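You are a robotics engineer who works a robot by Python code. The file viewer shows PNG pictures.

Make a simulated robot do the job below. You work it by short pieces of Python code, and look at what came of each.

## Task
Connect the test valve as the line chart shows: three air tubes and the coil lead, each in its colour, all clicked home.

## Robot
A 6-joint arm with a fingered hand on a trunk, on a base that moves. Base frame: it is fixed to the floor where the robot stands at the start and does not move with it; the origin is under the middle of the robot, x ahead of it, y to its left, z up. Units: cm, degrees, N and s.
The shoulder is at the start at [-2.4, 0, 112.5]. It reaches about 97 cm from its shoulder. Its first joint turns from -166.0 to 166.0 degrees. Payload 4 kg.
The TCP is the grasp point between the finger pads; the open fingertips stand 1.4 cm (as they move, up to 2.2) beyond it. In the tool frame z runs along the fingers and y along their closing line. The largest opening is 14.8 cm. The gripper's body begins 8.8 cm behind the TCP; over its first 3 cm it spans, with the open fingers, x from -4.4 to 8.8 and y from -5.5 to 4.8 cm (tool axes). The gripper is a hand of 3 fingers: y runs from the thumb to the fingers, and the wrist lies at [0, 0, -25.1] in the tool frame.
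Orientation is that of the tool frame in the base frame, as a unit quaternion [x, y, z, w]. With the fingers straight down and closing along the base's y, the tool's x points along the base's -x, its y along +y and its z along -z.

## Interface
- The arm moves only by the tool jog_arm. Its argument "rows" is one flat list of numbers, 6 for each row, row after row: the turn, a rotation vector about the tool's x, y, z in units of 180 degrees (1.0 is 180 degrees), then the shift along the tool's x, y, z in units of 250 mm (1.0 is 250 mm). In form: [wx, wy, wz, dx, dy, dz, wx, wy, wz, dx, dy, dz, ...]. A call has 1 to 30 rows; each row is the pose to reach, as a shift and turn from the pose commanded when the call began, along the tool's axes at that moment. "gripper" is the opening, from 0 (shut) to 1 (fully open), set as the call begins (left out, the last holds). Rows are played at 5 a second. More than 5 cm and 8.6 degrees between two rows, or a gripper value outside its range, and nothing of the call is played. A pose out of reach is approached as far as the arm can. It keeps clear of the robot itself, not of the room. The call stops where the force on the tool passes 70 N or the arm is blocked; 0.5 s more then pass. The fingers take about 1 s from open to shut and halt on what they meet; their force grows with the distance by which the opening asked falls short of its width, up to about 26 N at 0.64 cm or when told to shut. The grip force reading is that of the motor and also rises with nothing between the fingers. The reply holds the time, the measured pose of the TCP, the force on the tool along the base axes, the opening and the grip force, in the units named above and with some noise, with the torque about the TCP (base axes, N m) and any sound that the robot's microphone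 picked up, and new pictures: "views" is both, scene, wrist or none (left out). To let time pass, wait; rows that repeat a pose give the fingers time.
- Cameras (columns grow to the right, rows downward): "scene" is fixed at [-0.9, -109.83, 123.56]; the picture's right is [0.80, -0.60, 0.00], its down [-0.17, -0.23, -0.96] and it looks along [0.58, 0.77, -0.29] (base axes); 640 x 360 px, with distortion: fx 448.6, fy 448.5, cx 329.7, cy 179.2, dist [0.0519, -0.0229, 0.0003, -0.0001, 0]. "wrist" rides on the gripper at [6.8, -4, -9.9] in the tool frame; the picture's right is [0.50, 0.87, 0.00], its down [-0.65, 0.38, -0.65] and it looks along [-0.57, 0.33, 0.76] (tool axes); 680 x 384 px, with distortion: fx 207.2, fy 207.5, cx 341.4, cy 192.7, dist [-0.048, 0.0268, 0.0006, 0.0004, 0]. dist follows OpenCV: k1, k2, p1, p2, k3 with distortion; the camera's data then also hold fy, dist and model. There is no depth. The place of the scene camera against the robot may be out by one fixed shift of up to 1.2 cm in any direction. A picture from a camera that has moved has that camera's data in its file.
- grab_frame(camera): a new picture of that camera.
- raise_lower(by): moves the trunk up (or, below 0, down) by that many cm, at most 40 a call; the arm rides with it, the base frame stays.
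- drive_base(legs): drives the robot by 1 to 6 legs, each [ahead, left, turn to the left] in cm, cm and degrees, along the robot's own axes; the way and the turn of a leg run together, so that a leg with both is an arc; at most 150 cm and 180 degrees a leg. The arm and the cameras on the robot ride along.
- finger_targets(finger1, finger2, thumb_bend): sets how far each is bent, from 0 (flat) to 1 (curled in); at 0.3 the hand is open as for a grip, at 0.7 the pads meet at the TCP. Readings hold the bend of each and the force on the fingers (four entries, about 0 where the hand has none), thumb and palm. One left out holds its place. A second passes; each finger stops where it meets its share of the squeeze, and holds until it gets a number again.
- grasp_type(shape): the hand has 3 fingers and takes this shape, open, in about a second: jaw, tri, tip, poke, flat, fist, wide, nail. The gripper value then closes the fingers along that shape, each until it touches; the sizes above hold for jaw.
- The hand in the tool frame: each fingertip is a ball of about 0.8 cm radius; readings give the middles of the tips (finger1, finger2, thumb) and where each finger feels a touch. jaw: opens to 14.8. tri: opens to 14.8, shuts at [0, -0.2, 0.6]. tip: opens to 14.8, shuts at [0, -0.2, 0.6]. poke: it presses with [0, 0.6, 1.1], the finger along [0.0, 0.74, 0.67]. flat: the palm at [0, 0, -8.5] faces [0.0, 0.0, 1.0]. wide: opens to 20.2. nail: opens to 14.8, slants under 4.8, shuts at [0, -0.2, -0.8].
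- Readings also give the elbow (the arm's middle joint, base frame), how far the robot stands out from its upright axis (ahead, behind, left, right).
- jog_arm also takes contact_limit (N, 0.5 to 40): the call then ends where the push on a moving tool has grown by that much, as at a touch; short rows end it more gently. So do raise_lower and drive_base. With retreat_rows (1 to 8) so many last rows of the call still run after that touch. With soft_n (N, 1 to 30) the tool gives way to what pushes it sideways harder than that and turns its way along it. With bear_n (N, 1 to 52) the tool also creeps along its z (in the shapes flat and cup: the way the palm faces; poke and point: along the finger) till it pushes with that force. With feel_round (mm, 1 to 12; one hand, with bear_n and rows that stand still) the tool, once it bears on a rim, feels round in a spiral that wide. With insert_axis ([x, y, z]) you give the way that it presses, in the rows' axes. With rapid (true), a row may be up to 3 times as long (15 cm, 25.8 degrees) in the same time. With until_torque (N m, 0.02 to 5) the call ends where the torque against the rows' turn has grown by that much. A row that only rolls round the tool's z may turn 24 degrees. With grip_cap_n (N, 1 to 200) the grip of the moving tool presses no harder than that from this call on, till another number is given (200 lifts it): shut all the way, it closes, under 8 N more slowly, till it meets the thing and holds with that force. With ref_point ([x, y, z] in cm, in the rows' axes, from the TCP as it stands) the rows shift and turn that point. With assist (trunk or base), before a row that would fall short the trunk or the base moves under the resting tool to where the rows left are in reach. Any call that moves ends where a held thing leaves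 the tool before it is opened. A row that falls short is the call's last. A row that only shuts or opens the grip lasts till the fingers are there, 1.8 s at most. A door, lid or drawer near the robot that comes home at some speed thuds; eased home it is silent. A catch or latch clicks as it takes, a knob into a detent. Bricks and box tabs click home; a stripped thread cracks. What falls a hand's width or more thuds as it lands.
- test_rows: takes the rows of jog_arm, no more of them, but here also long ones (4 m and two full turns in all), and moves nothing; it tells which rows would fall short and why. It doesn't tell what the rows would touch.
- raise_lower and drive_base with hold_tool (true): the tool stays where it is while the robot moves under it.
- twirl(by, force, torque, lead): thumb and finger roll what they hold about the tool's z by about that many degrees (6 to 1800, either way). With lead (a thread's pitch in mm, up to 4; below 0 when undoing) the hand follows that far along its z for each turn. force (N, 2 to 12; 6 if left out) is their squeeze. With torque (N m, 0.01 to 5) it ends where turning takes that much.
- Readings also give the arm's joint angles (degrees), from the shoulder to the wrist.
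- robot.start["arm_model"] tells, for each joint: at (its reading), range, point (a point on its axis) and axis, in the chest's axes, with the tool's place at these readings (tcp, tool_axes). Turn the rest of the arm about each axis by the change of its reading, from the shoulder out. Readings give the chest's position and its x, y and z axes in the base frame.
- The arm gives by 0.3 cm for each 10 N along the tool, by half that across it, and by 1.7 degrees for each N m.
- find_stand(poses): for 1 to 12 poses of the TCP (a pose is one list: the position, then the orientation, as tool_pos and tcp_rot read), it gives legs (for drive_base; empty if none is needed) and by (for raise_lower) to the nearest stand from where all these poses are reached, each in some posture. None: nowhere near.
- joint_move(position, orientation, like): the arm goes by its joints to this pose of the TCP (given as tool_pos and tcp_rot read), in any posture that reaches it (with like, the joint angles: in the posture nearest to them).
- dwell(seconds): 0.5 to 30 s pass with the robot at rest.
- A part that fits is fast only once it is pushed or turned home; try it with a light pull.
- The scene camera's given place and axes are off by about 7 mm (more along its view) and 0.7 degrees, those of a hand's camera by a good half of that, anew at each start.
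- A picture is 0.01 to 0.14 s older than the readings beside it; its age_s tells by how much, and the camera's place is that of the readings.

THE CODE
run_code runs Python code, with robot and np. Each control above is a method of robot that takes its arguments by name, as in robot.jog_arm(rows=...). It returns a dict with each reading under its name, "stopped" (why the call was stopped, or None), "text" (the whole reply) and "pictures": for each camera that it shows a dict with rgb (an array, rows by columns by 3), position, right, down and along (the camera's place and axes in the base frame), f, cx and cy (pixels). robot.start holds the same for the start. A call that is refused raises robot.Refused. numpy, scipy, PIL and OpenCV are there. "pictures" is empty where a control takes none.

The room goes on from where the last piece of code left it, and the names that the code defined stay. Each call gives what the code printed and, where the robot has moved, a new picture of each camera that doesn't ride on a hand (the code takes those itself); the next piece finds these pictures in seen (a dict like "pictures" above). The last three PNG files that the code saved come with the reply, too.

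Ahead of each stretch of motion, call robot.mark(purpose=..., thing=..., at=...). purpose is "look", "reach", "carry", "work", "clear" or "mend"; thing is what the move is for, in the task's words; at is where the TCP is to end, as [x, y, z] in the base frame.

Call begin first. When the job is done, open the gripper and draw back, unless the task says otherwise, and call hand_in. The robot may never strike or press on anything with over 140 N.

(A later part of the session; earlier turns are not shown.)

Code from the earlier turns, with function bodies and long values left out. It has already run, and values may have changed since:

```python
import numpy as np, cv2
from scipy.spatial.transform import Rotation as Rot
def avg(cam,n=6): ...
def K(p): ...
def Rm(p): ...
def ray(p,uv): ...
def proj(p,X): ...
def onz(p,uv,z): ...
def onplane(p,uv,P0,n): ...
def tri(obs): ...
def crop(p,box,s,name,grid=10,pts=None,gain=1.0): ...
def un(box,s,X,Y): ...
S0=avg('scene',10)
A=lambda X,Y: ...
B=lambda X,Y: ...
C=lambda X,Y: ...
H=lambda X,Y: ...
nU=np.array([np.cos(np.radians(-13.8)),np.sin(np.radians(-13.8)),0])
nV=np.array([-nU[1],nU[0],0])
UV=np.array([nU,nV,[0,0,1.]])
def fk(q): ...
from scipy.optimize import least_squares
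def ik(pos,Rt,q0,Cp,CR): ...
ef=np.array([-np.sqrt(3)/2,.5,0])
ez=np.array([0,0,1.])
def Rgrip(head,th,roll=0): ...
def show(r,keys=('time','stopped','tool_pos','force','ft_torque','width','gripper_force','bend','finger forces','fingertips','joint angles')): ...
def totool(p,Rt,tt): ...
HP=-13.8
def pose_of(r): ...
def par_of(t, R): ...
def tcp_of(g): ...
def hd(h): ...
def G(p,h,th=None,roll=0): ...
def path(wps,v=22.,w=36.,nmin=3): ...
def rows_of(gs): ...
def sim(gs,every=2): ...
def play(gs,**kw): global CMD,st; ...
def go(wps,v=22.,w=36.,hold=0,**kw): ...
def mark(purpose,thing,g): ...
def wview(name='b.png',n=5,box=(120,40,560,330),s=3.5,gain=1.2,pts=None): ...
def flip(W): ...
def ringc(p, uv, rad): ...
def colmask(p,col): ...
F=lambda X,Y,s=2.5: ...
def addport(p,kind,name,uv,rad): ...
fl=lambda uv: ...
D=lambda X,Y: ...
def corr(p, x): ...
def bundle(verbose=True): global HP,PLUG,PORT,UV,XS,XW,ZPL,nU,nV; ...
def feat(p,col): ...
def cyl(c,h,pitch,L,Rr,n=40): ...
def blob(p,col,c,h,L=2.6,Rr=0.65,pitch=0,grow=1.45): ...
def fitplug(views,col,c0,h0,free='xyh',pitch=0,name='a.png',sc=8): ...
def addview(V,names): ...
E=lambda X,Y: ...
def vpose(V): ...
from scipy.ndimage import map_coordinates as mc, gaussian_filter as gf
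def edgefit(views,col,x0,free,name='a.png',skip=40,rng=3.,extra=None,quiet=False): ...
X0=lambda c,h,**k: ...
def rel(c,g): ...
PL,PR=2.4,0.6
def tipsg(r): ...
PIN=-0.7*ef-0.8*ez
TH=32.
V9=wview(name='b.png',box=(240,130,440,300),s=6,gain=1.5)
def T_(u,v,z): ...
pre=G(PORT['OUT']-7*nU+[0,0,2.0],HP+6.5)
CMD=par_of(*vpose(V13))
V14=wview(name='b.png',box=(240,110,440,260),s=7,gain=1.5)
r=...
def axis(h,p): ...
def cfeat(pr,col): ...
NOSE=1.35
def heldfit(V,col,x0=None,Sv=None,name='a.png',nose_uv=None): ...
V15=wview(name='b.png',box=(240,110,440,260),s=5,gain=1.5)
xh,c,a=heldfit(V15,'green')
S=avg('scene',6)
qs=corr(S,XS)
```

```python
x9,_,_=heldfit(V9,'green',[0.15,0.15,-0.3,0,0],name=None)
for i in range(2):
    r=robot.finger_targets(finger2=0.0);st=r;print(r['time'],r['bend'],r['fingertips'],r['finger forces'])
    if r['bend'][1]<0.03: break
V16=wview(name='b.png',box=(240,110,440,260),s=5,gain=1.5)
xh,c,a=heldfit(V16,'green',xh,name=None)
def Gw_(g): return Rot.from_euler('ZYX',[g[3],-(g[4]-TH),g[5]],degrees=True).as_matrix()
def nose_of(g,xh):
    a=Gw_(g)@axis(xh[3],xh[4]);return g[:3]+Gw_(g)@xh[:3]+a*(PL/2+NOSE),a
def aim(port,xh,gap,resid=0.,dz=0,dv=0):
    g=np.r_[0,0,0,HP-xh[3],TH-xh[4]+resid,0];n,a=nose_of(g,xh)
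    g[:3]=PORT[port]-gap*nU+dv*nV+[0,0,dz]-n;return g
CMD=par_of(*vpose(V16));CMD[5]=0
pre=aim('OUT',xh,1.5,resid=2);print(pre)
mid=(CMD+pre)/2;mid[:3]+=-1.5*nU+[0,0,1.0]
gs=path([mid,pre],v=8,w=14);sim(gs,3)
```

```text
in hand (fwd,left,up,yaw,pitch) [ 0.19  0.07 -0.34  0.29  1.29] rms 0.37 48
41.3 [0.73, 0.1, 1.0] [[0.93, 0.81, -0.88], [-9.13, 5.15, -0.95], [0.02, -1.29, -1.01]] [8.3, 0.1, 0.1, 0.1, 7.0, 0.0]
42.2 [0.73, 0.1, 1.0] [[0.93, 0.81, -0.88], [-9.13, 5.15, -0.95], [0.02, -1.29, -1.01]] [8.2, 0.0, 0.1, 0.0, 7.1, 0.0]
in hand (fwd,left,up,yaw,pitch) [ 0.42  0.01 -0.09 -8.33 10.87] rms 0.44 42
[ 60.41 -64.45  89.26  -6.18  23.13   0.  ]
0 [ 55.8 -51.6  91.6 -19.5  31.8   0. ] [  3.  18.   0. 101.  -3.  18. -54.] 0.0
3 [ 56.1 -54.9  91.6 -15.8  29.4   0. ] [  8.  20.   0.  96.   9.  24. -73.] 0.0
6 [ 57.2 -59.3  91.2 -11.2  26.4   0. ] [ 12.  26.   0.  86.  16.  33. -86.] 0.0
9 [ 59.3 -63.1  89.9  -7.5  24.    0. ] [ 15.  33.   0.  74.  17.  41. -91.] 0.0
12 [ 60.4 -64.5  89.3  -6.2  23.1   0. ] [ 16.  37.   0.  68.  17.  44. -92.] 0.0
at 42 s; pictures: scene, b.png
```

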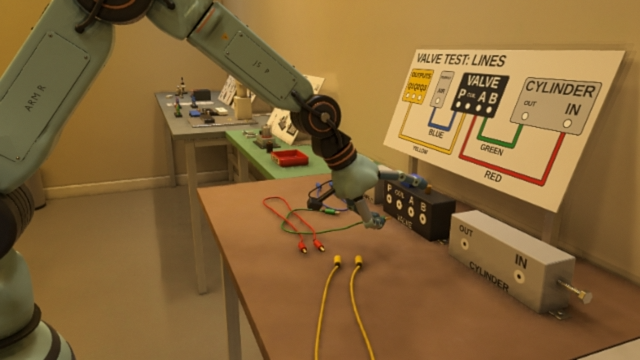

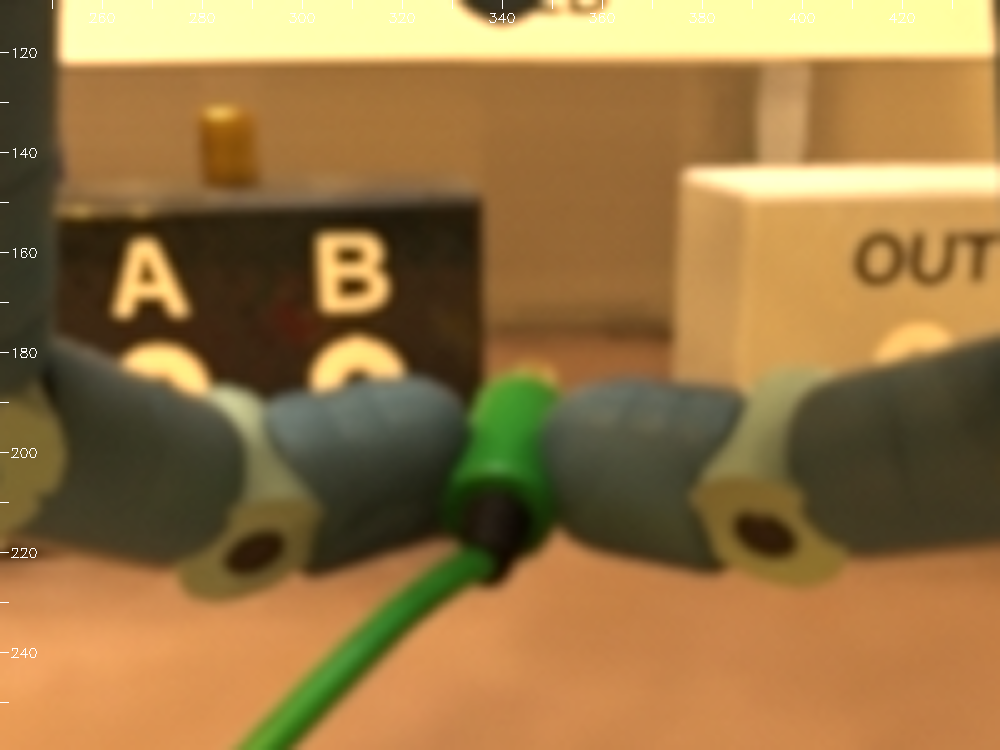

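```python
q=corr(V16,XW);f=un((240,110),5,800,197);b=un((240,110),5,800,165)
Xf=onplane(q,f,PORT['OUT'],nU);print(UV@Xf,UV@onz(q,b,Xf[2]))
print(UV@onplane(q,un((240,110),5,400,203),PORT['OUT'],nU))
qs=corr(S0,XS)
for uv in (C(222,240),C(880,597)): X=onplane(qs,uv,PORT['OUT'],nU);print(UV@X)
for uv in (C(400,210),C(1087,545),A(1580,424)): print(UV@onz(qs,uv,X[2]))
def tip2(g): t,R=tcp_of(g);return UV@(t+R@np.array(st['fingertips'][1]))
for rs in (2,5,6,7): g_=aim('OUT',xh,1.2,resid=rs);print(rs,g_,tip2(g_))
```

```text
[ 79.07 -43.86  93.33] [ 87.92 -47.28  93.33]
[ 79.07 -34.76  93.33]
[ 79.07 -42.86  93.45]
[ 79.07 -64.57  93.28]
[ 85.43 -42.37  93.28]
[ 85.15 -64.35  93.28]
[ 85.1  -36.24  93.28]
2 [ 60.7  -64.53  89.26  -6.18  23.13   0.  ] [ 85.06 -45.88  93.79]
5 [ 60.7  -64.53  89.1   -6.18  26.13   0.  ] [ 84.81 -45.92  94.16]
6 [ 60.7  -64.53  89.05  -6.18  27.13   0.  ] [ 84.72 -45.93  94.29]
7 [ 60.7  -64.53  89.    -6.18  28.13   0.  ] [ 84.63 -45.94  94.41]
at 42 s; pictures: none, as the robot has not moved
```

```python
pre=aim('OUT',xh,1.3,resid=6.5,dz=0.3)
mark('carry','green air tube',pre)
mid=(CMD+pre)/2;mid[:3]+=-1.5*nU+[0,0,1.0]
r=go([mid,pre],v=8,w=14,hold=1)
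def portcheck(port,col,xh,n=5):
    V=wview(name=None or 'b.png',box=(240,100,440,250),s=5,gain=1.3,pts=[PORT[port]] if False else None)
    xh,c,a=heldfit(V,col,xh,name=None);nose=c+a*(PL/2+NOSE);q=corr(V,XW)
    print('pose',par_of(*vpose(V)),'nose-port (u,v,z)',UV@(nose-PORT[port]),'plug yaw,pitch',np.degrees(np.arctan2(a[1],a[0]))-HP,np.degrees(np.arcsin(a[2])))
    ph=np.linspace(0,2*np.pi,13)[:-1];ring=PORT[port]+1.15*(np.outer(np.cos(ph),nV)+np.outer(np.sin(ph),[0,0,1]))
    crop(V,(295,145,385,230),9,'b.png',gain=1.2,pts=proj(q,np.vstack([ring,PORT[port],nose])))
    S=avg('scene',8);qs=corr(S,XS);m=proj(qs,PORT[port]).astype(int)
    crop(S,(m[0]-36,m[1]-18,m[0]+14,m[1]+22),20,'a.png',gain=1.3,pts=proj(qs,[PORT[port],nose,c+a*PL/2]))
    return V,S,xh,nose
V17,S17,xh,nose=portcheck('OUT','green',xh)
```

```text
cmd [ 60.6  -64.5   89.33  -6.18  27.63   0.  ] meas [ 60.67 -64.61  89.27  -5.98  28.21  -0.33]
time: 45.1 | stopped: None | force: [-0.8, -0.1, -0.3] | ft_torque: [-0.02, -0.03, 0.0] | finger forces: [8.1, 0.1, 0.0, 0.0, 7.2, 0.1] | fingertips: [[0.98, 0.74, -0.83], [-9.13, 5.15, -0.95], [0.02, -1.29, -1.01]] | joint angles: [16.4, 34.9, 0.0, 72.9, 22.7, 37.2, -98.4]
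{'touch': [[0.76, 0.18, -0.36], None, [0.2, -0.8, -0.9]], "joints allow a turn about the tool's z of": [270.0, -70.0]}
in hand (fwd,left,up,yaw,pitch) [ 0.37 -0.02 -0.09 -8.82 11.3 ] rms 0.26 37
pose [ 60.63 -64.48  89.36  -6.02  28.15  -0.23] nose-port (u,v,z) [-1.33 -0.02  0.38] plug yaw,pitch -0.18162916312935629 7.531296424120105
at 46 s; pictures: scene, b.png, a.png
```

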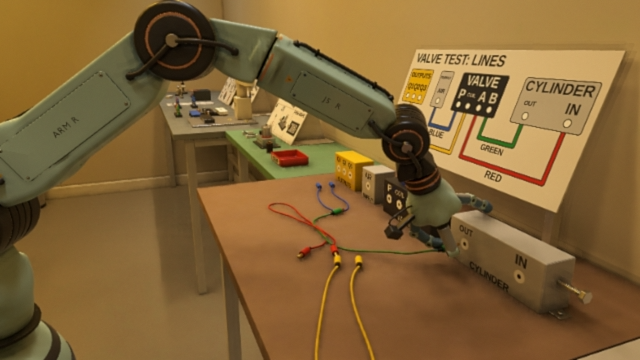

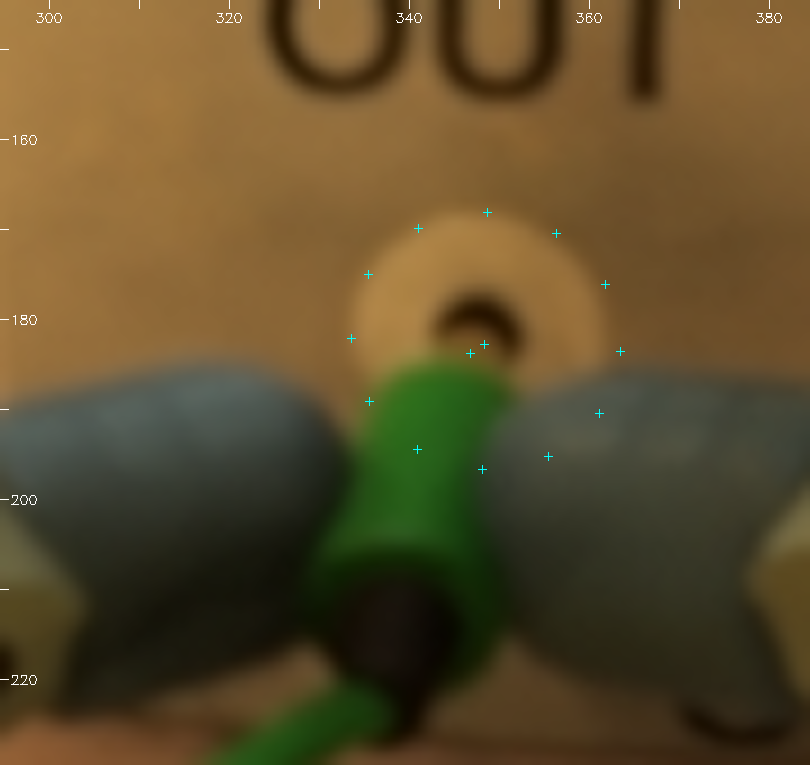

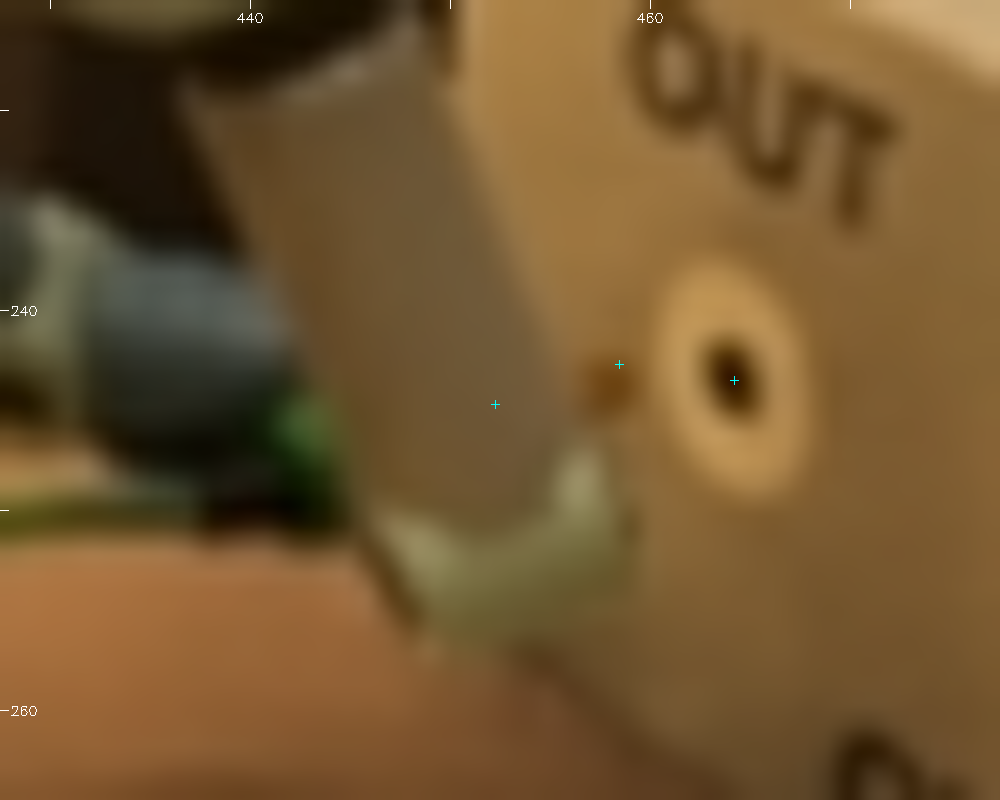

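```python
g0=CMD.copy()
def off(g,du=0,dv=0,dz=0,dh=0,dth=0): return g+np.r_[du*nU+dv*nV+[0,0,dz],dh,dth,0]
end=off(g0,2.9,0.04,-0.28)
mark('work','green air tube',end)
gs=[off(g0,du,0.04,dz) for du,dz in [(0.3,-0.15),(0.6,-0.32),(0.9,-0.39),(1.2,-0.39),(1.5,-0.38),(1.8,-0.36),(2.1,-0.34),(2.4,-0.32),(2.7,-0.3),(2.9,-0.28)]]
r=play(gs,contact_limit=6);print(r['text'][-400:]);print('F uvz',UV@np.array(r['force']))
V18,S18,xh2,nose=portcheck('OUT','green',xh)
```

```text
cmd [ 63.42 -65.19  89.05  -6.18  27.63   0.  ] meas [ 62.51 -64.87  89.07  -5.98  28.21  -0.33]
time: 48.1 | stopped: stopped in row 9: the force on the tool changed by as much as was asked; the commanded pose now lies on the row's line, as far along as the tool got | force: [-0.2, 0.1, 1.4] | ft_torque: [-0.01, 0.01, 0.01] | finger forces: [7.5, 0.0, 0.0, 0.0, 7.2, 0.1] | fingertips: [[0.98, 0.74, -0.83], [-9.13, 5.15, -0.95], [0.02, -1.29, -1.01]] | joint angles: [15.8, 37.9, 0.0, 67.6, 21.2, 39.1, -96.2]
{'touch': [[0.87, 0.03, -0.51], None, [0.33, -0.93, -0.66]], "joints allow a turn about the tool's z of": [270.0, -70.0], 'stopped in row 9': "the force on the tool changed by as much as was asked; the commanded pose now lies on the row's line, as far along as the tool got"}
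unk travel left (down, up): [-15.7, 16.0]
robot x, y, heading: [-0.03, -34.2, -13.6]
stands out: [79.0, 31.5, 35.7, 26.0]
chest position: [-6.71, -32.58, 101.44]
chest axes: [[0.9534, -0.2314, -0.1935], [0.2359, 0.9718, 0.0], [0.188, -0.0456, 0.9811]]
stopped in row 9: the force on the tool changed by as much as was asked; the commanded pose now lies on the row's line, as far along as the tool got
F uvz [-0.22  0.05  1.4 ]
in hand (fwd,left,up,yaw,pitch) [ 0.32 -0.05 -0.13 -8.51 13.83] rms 0.32 40
pose [ 62.43 -64.84  89.02  -6.03  28.11  -0.32] nose-port (u,v,z) [0.43 0.07 0.12] plug yaw,pitch 0.16421918451945317 10.020737720953505
at 48 s; pictures: scene, b.png, a.png
```

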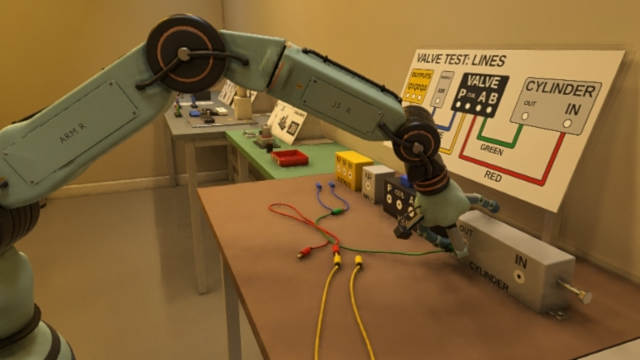

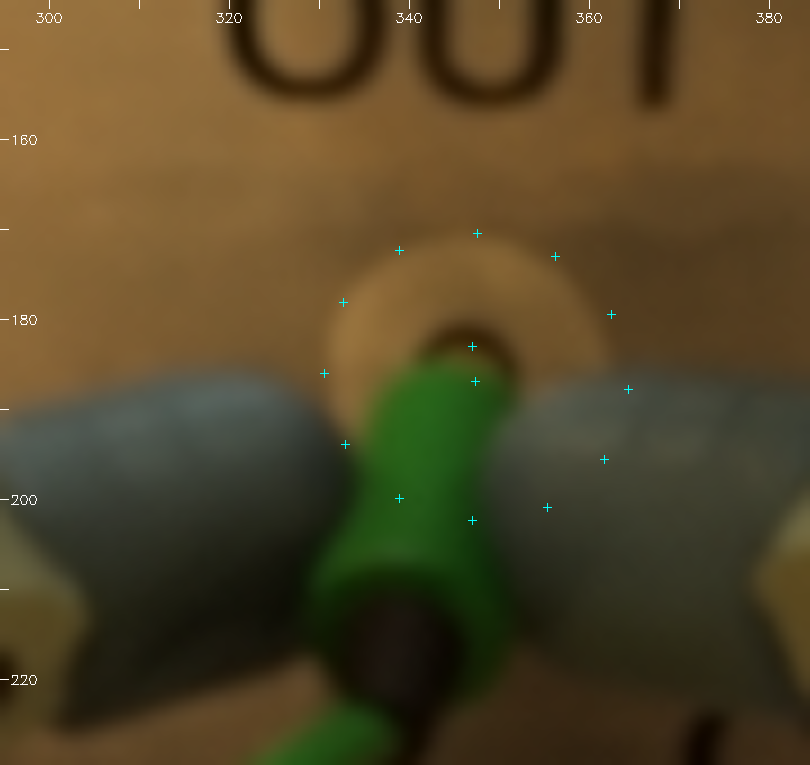

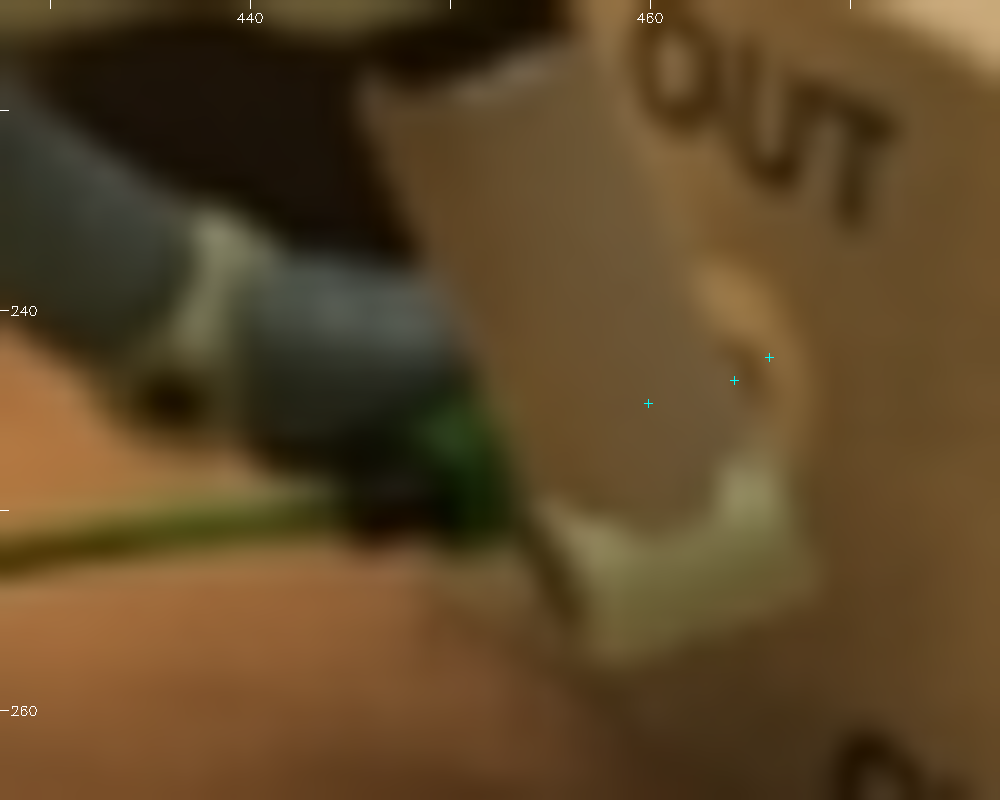

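```python
CMD=par_of(*vpose(V18));g0=CMD.copy();xh=xh2
steps=[(0.05,0.12,-1),(0.1,0.24,-2),(0.25,0.3,-3),(0.5,0.32,-3),(0.75,0.32,-3),(1.0,0.32,-3),(1.25,0.32,-3),(1.5,0.32,-3),(1.7,0.32,-3)]
gs=[off(g0,du,0,dz,0,dt) for du,dz,dt in steps]
mark('work','green air tube',gs[-1])
r=play(gs,contact_limit=14);print([l for l in r['text'].split('\n') if 'sound' in l or 'click' in l or 'heard' in l]);print('F uvz',UV@np.array(r['force']))
V19,S19,xh2,nose=portcheck('OUT','green',xh)
```

```text
cmd [ 64.07 -65.26  89.34  -6.03  25.11  -0.32] meas [ 63.73 -65.27  89.44  -6.04  24.89  -0.09]
time: 50.2 | stopped: None | force: [-8.6, 3.3, 0.2] | ft_torque: [0.04, 0.01, -0.03] | finger forces: [8.5, 0.0, 0.0, 0.0, 7.8, 0.1] | fingertips: [[1.17, 0.58, -0.77], [-9.13, 5.15, -0.95], [0.01, -1.27, -0.96]] | joint angles: [15.2, 42.3, 0.0, 57.3, 16.2, 47.4, -90.6]
{'touch': [[1.02, -0.02, -0.52], None, [0.19, -0.95, -0.6]], "joints allow a turn about the tool's z of": [260.0, -80.0]}
[]
F uvz [-9.15  1.04  0.2 ]
in hand (fwd,left,up,yaw,pitch) [-0.98  0.03 -0.1  -6.87  1.39] rms 0.74 28
pose [ 63.83 -65.24  89.47  -6.06  24.68   0.01] nose-port (u,v,z) [ 0.63 -0.02  0.04] plug yaw,pitch 1.5469468473300267 -5.873763335604207
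at 50 s; pictures: scene, b.png, a.png
```

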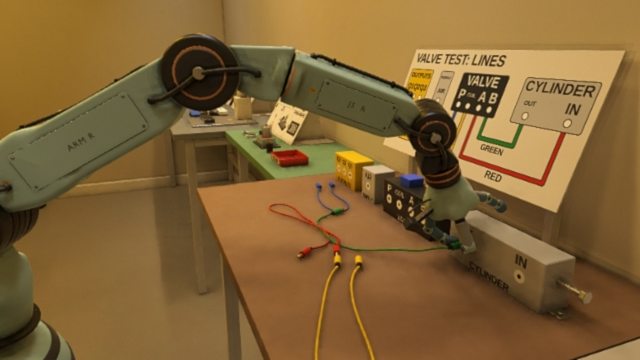

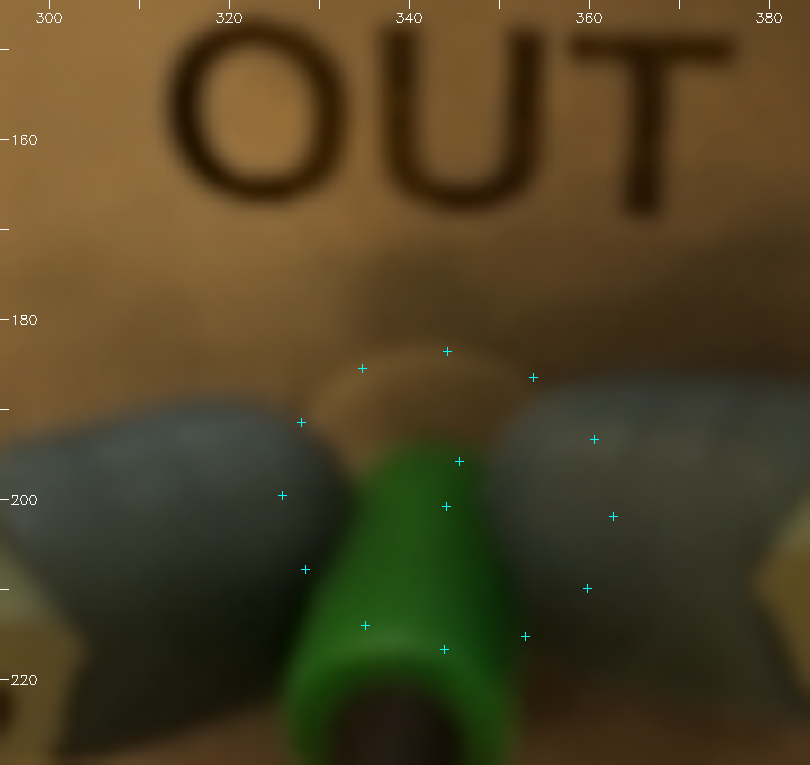

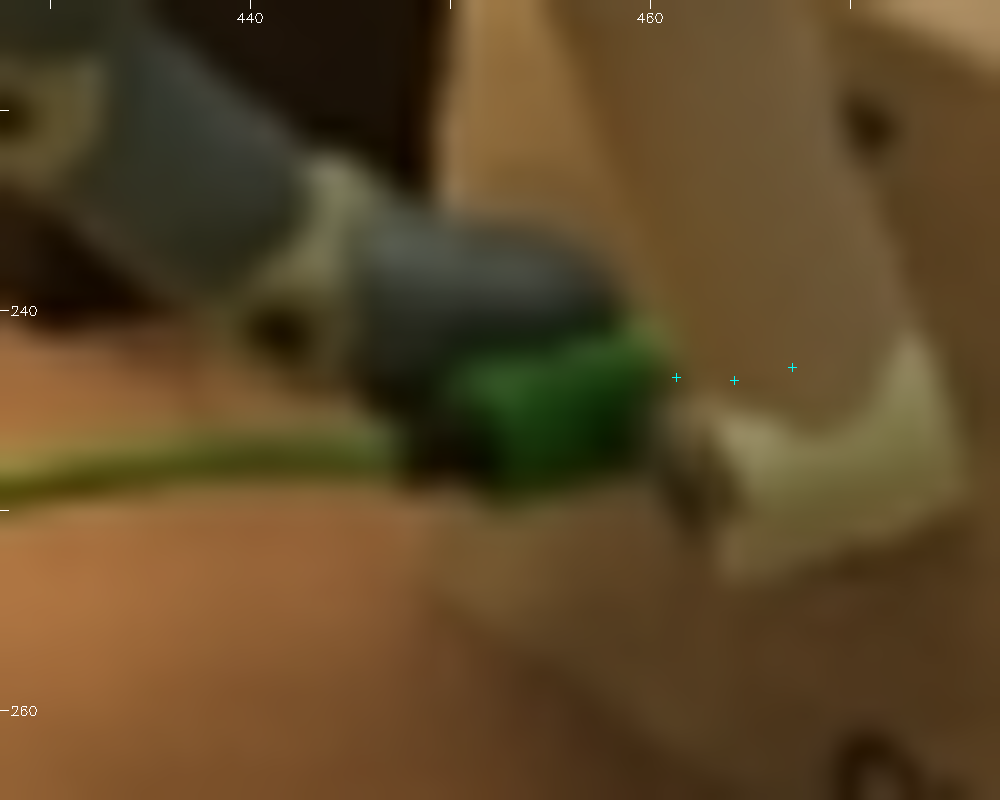

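```python
g0=par_of(*vpose(V19))
mark('mend','green air tube',off(g0,-2.4))
r=play([off(g0,-0.05)]);print('F uvz',UV@np.array(r['force']))
r=robot.finger_targets(finger1=0.55,thumb_bend=0.55);st=r;show(r)
V20=wview(name='b.png',box=(240,130,440,290),s=6,gain=1.7)
S=avg('scene',6);crop(S,(415,205,495,270),14,'a.png',gain=1.4)
```

```text
cmd [ 63.78 -65.23  89.47  -6.06  24.68   0.01] meas [ 63.68 -65.28  89.51  -5.91  24.92  -0.  ]
time: 50.7 | stopped: None | force: [-3.3, 2.8, -1.8] | ft_torque: [0.03, 0.0, -0.04] | finger forces: [8.4, 0.0, 0.0, 0.0, 6.0, 0.0] | fingertips: [[1.25, 0.7, -0.76], [-9.13, 5.15, -0.95], [0.01, -1.27, -0.96]] | joint angles: [15.2, 42.1, 0.0, 57.5, 16.2, 47.5, -90.6]
{'touch': [[0.99, 0.0, -0.43], None, [0.25, -0.9, -0.66]], "joints allow a turn about the tool's z of": [260.0, -80.0]}
F uvz [-3.9   1.88 -1.8 ]
time: 52.0 | stopped: None | tool_pos: [64.77, -65.49, 89.13] | force: [-1.3, -0.6, -0.3] | ft_torque: [-0.02, 0.01, -0.01] | width: 3.9 | gripper_force: 0.0 | bend: [0.64, 0.1, 0.54] | finger forces: [0.0, 0.1, 0.0, 0.1, 0.0, 0.0] | fingertips: [[2.19, 1.23, -0.41], [-9.13, 5.15, -0.95], [-0.04, -3.73, 0.58]] | joint angles: [15.2, 42.6, 0.0, 56.4, 16.1, 48.6, -90.3]
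{'mean force': [-0.75, 0.44, -0.42]}
at 52 s; pictures: scene, b.png, a.png
```

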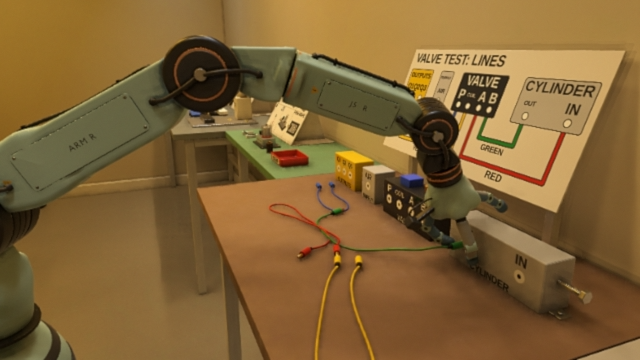

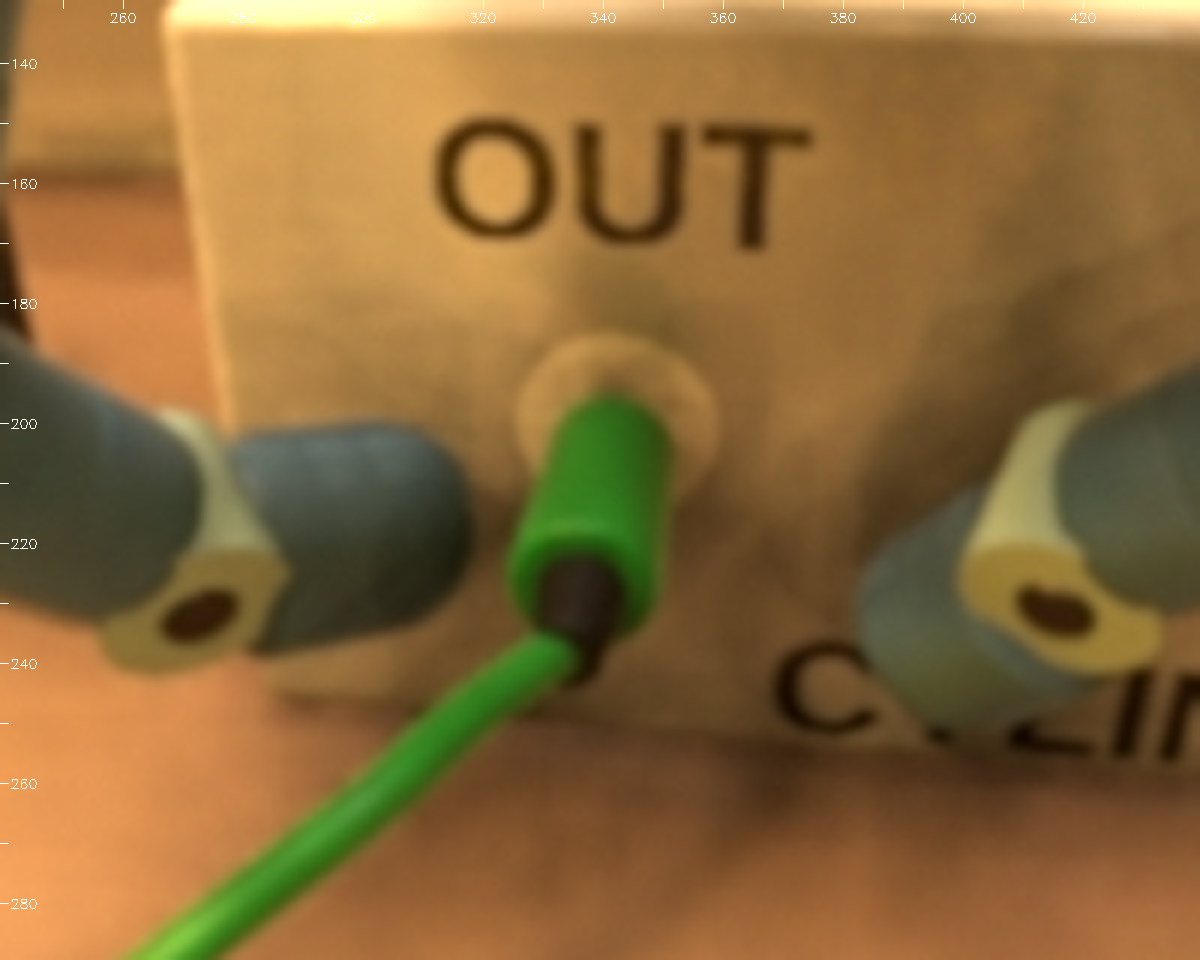

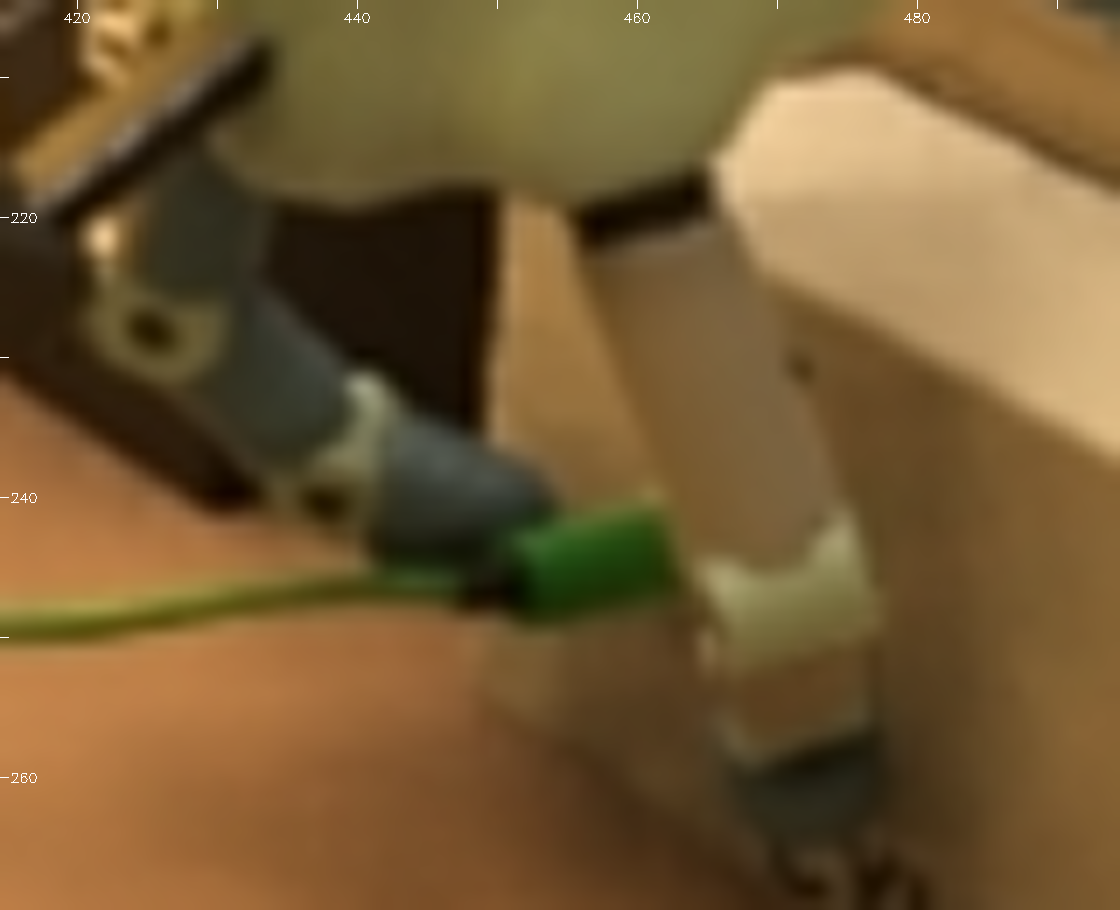

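```python
def seatfit(V,col,port,d0=0.4,name='a.png'):
    c0=PORT[port]-(PL/2+d0)*nU
    c,h,x=edgefit([V],col,X0(c0,HP),'xyzhp',name=name,skip=35,quiet=True,extra=lambda y:list((UV@(np.array([y['x'],y['y'],y['z']])+axis(y['h'],y['p'])*1.7-PORT[port]))[1:]/0.015))
    a=axis(x['h'],x['p']);print('front-port',UV@(c+a*PL/2-PORT[port]),'yaw,pitch',round(x['h']-HP,1),round(x['p'],1));return c,a
q=corr(V20,XW)
# ring centre from its outline
pts=np.array([un((240,130),6,X,Y) for X,Y in [(516,415),(612,333),(718,420),(545,358),(688,362),(700,478),(530,470)]])
P=np.array([UV@onplane(q,p,PORT['OUT'],nU) for p in pts])[:,1:]
s_=least_squares(lambda x:np.linalg.norm(P-x[:2],axis=1)-x[2],np.r_[P.mean(0),1.1]);print(s_.x,UV@PORT['OUT'])
PORT['OUT']=T_((UV@PORT['OUT'])[0],*s_.x[:2])
c,a=seatfit(V20,'green','OUT')
qs=corr(S,XS);ph=np.linspace(0,2*np.pi,13)[:-1]
P,_=cyl(c,np.degrees(np.arctan2(a[1],a[0])),np.degrees(np.arcsin(a[2])),PL,PR,12)
crop(S,(435,228,480,260),24,'b.png',gain=1.6,pts=proj(qs,P))
```

```text
[-47.12  89.27   1.07] [ 79.07 -47.19  89.2 ]
front-port [-0.64 -0.03  0.02] yaw,pitch 2.0 -2.3
at 52 s; pictures: a.png, b.png
```

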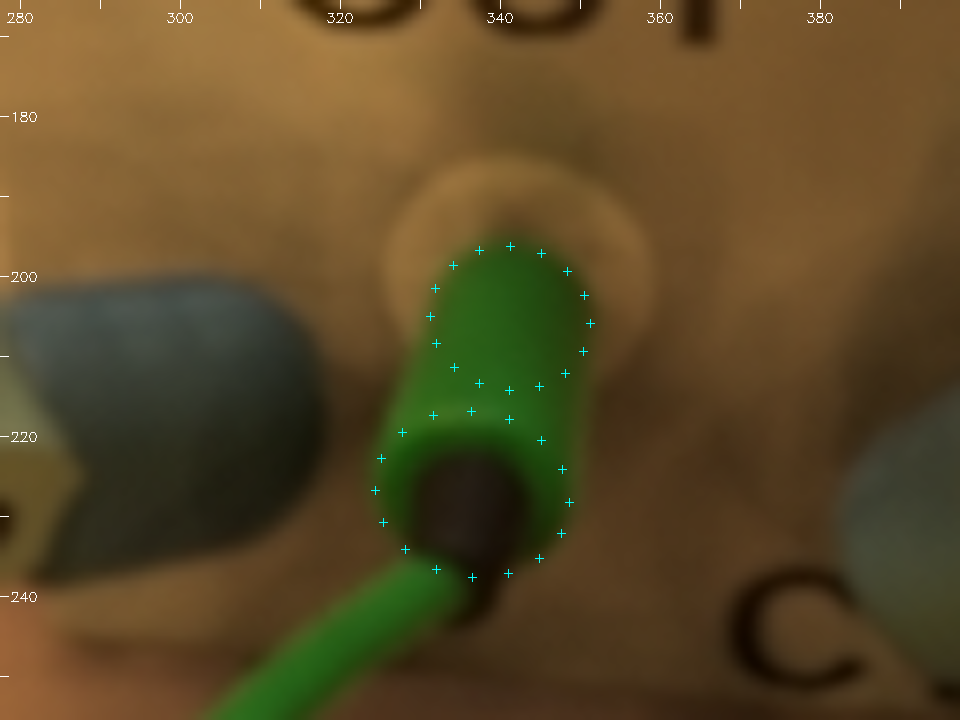

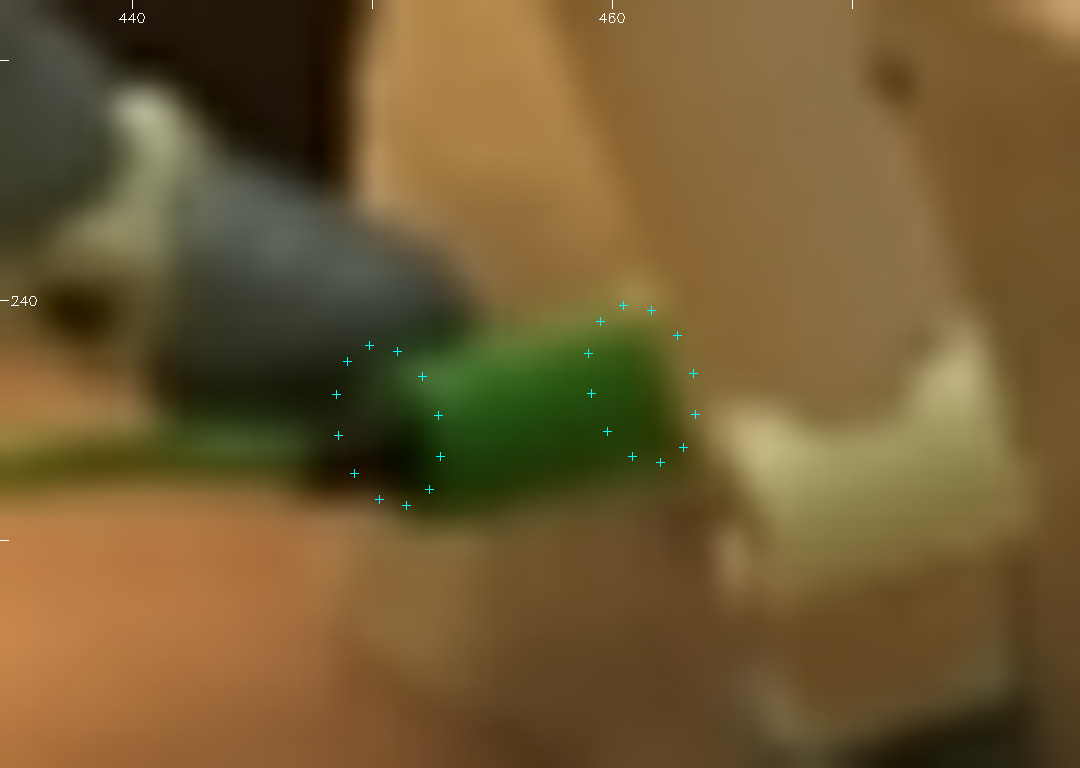

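```python
old=vpose(V20);PIN_N=PIN.copy();PIN_S=-0.6*ef+0.6*ez;PIN=PIN_S;CMD=par_of(*old);print(CMD,UV@(CMD[:3]-PORT['OUT']))
tgt=G(PORT['OUT']-3.65*nU+[0,0,-0.05],HP+3,27)
mark('mend','green air tube',tgt)
r=go([tgt],v=4,w=12)
r=robot.finger_targets(finger1=0.6,thumb_bend=0.6);st=r;show(r)
V21=wview(name='b.png',box=(240,130,440,290),s=6,gain=1.7)
```

```text
[ 64.4  -65.35  88.37  -6.01  24.27   0.16] [-0.35 -0.01 -0.9 ]
cmd [ 61.21 -64.52  89.22 -11.51  27.     0.  ] meas [ 61.22 -64.53  89.13 -11.56  27.3    0.02]
time: 53.8 | stopped: None | force: [0.4, 0.1, 0.5] | ft_torque: [-0.01, -0.02, 0.0] | finger forces: [0.0, 0.0, 0.0, 0.0, 0.0, 0.0] | fingertips: [[3.09, 1.71, 0.6], [-9.13, 5.15, -0.95], [-0.01, -3.54, 0.55]] | joint angles: [15.4, 33.8, 0.0, 72.8, 17.3, 37.4, -87.9]
{"joints allow a turn about the tool's z of": [260.0, -80.0]}
time: 54.7 | stopped: None | tool_pos: [61.48, -64.57, 89.93] | force: [-0.4, 0.2, 0.9] | ft_torque: [-0.04, -0.01, -0.01] | width: 3.19 | gripper_force: 0.1 | bend: [0.6, 0.1, 0.6] | finger forces: [0.0, 0.0, 0.1, 0.0, 0.0, 0.0] | fingertips: [[2.36, 1.42, 0.56], [-9.13, 5.15, -0.95], [0.02, -2.7, 0.66]] | joint angles: [15.3, 33.9, 0.0, 72.7, 17.2, 37.6, -87.9]
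{'mean force': [-0.05, 0.05, 0.1]}
at 55 s; pictures: scene, b.png
```

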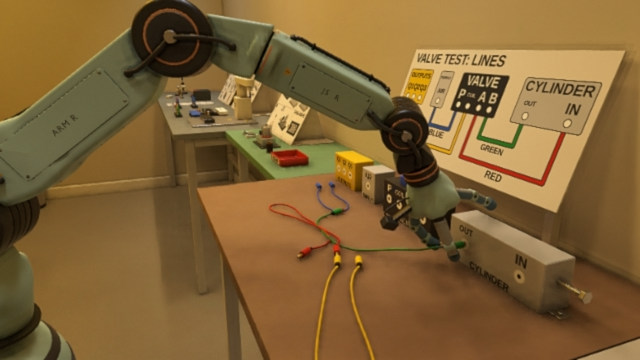

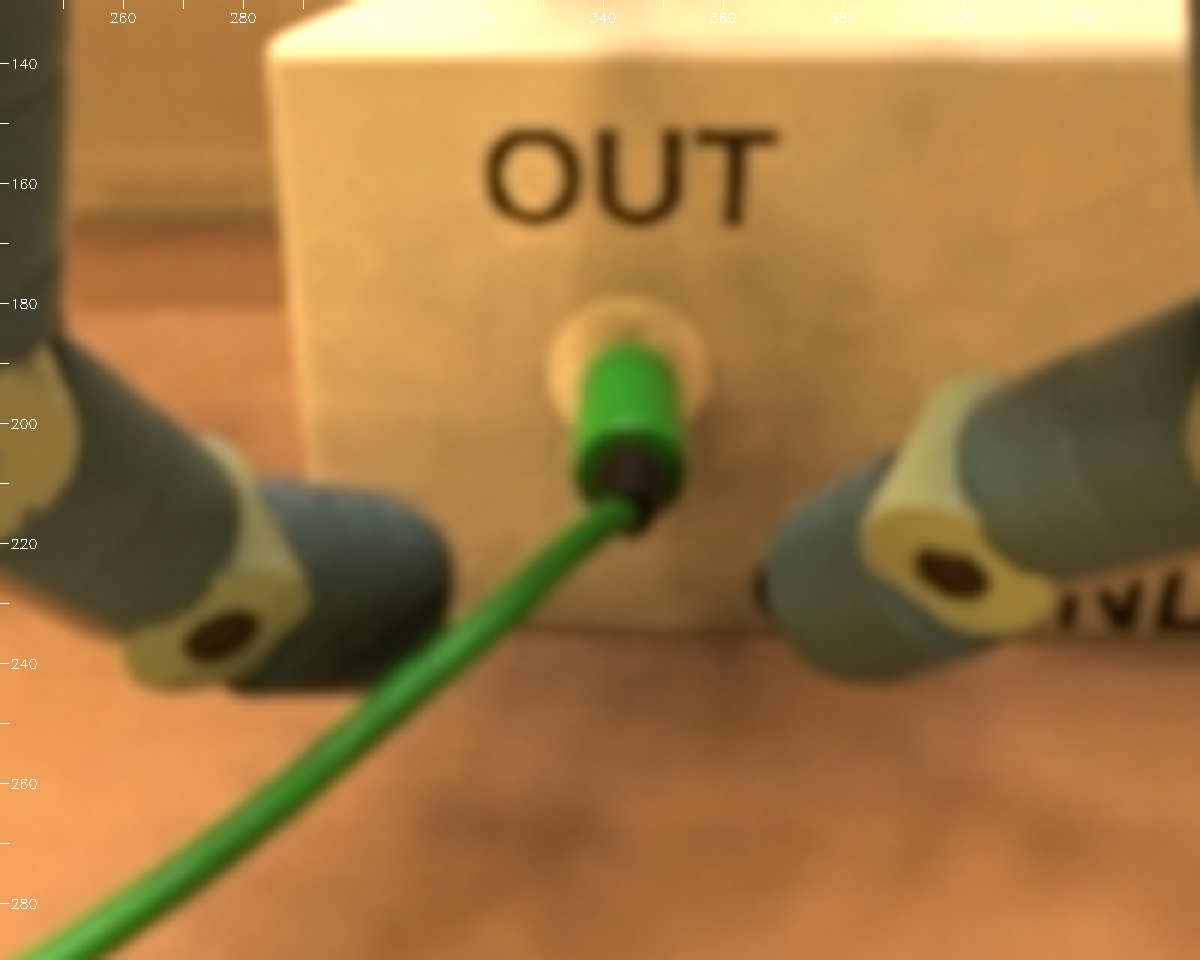

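```python
c,h,x=edgefit([V20,V21],'green',X0(PORT['OUT']-1.7*nU,HP),'xyzhp',skip=35)
a=axis(x['h'],x['p']);print('front',UV@(c+a*1.2-PORT['OUT']),'rear',UV@(c-a*1.2-PORT['OUT']))
g=par_of(*vpose(V21));print(g,UV@(g[:3]-PORT['OUT']))
def ringfit(V,port,R0=1.07,arc=110):
    q=corr(V,XW);im=gf(np.array(V['rgb'],float).mean(2),0.5);p0=UV@PORT[port];x=p0[1:].copy();out=[]
    for ph in np.radians(np.linspace(-arc,arc,23)):
        rs=np.linspace(0.8,1.35,45);P=np.array([T_(p0[0],x[0]+r_*np.sin(ph),x[1]+r_*np.cos(ph)) for r_ in rs]);uv=proj(q,P)
        gr=-gf(np.gradient(mc(im,[uv[:,1],uv[:,0]],order=1)),2);j=np.argmax(gr)
        if 2<j<42: out.append((UV@P[j])[1:])
    P=np.array(out);s_=least_squares(lambda y:np.linalg.norm(P-y,axis=1)-R0,x,loss='soft_l1',f_scale=.02)
    print(port,'ring at',s_.x,'was',x,'rms',np.sqrt(np.mean(s_.fun**2)).round(3),len(P));return T_(p0[0],*s_.x)
ringfit(V21,'OUT');ringfit(V20,'OUT');ringfit(V17,'OUT',arc=90)
```

```text
green {'p': -4.89, 'L': 2.4, 'R': 0.6, 'x': 62.58, 'y': -65.01, 'z': 89.58, 'h': -12.62} rms 0.48 94
front [-1.   -0.1   0.21] rear [-3.39 -0.18  0.41]
[ 61.28 -64.56  89.19 -11.46  27.07   0.03] [-3.57 -0.02 -0.08]
OUT ring at [-47.23  89.34] was [-47.12  89.27] rms 0.014 23
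OUT ring at [-47.13  89.26] was [-47.12  89.27] rms 0.011 23
OUT ring at [-47.13  89.25] was [-47.12  89.27] rms 0.01 23
at 55 s; pictures: a.png
```

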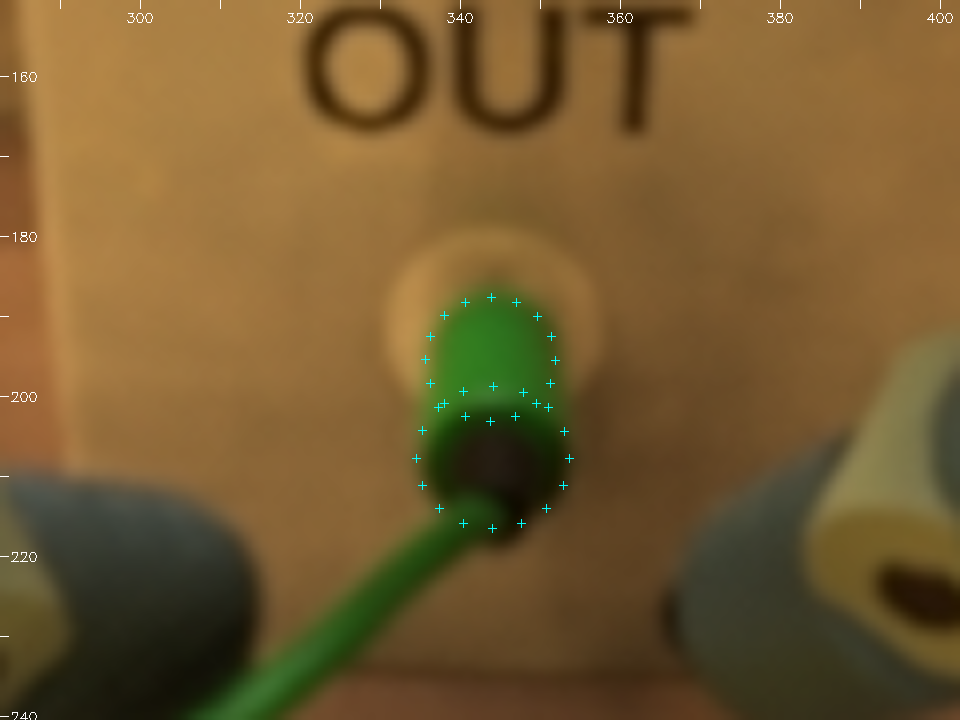

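```python
CMD=g.copy()
r=play([off(g,0,-0.08,0.08)],grip_cap_n=14)
r=robot.finger_targets(finger1=0.74,thumb_bend=0.74);st=r;show(r);print(tipsg(r),'F uvz',UV@np.array(r['force']))
V22=wview(name='b.png',box=(270,150,410,270),s=8,gain=1.8)
S=avg('scene',6);crop(S,(415,215,485,270),16,'a.png',gain=1.5)
```

```text
cmd [ 61.26 -64.63  89.27 -11.46  27.07   0.03] meas [ 61.28 -64.75  89.18 -11.45  27.09   0.03]
time: 55.4 | stopped: None | force: [-0.2, 0.0, -0.1] | ft_torque: [0.01, 0.0, -0.01] | finger forces: [0.1, 0.0, 0.1, 0.0, 0.1, 0.0] | fingertips: [[2.36, 1.26, 0.6], [-9.6, 5.61, -1.33], [0.02, -2.7, 0.66]] | joint angles: [15.4, 33.9, 0.0, 72.7, 17.3, 37.6, -88.1]
{"joints allow a turn about the tool's z of": [260.0, -80.0]}
time: 56.7 | stopped: None | tool_pos: [61.29, -64.63, 89.92] | force: [-4.3, -0.2, -0.7] | ft_torque: [0.02, 0.02, -0.04] | width: 0.39 | gripper_force: 3.9 | bend: [0.67, 0.02, 0.7] | finger forces: [1.3, 0.0, 0.0, 0.0, 6.6, 0.0] | fingertips: [[1.15, 0.81, 0.66], [-9.69, 5.55, -1.37], [0.04, -0.73, 0.61]] | joint angles: [15.5, 33.8, 0.0, 72.9, 17.3, 37.6, -88.0]
{'mean force': [-0.97, -0.31, 0.0], 'touch': [[0.7, 0.28, 0.48], None, [0.09, -0.2, 0.69]]}
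[[ 0.04  1.28 -0.05]
 [ 0.18 -0.61  0.1 ]] F uvz [-4.11 -1.27 -0.7 ]
at 57 s; pictures: scene, b.png, a.png
```

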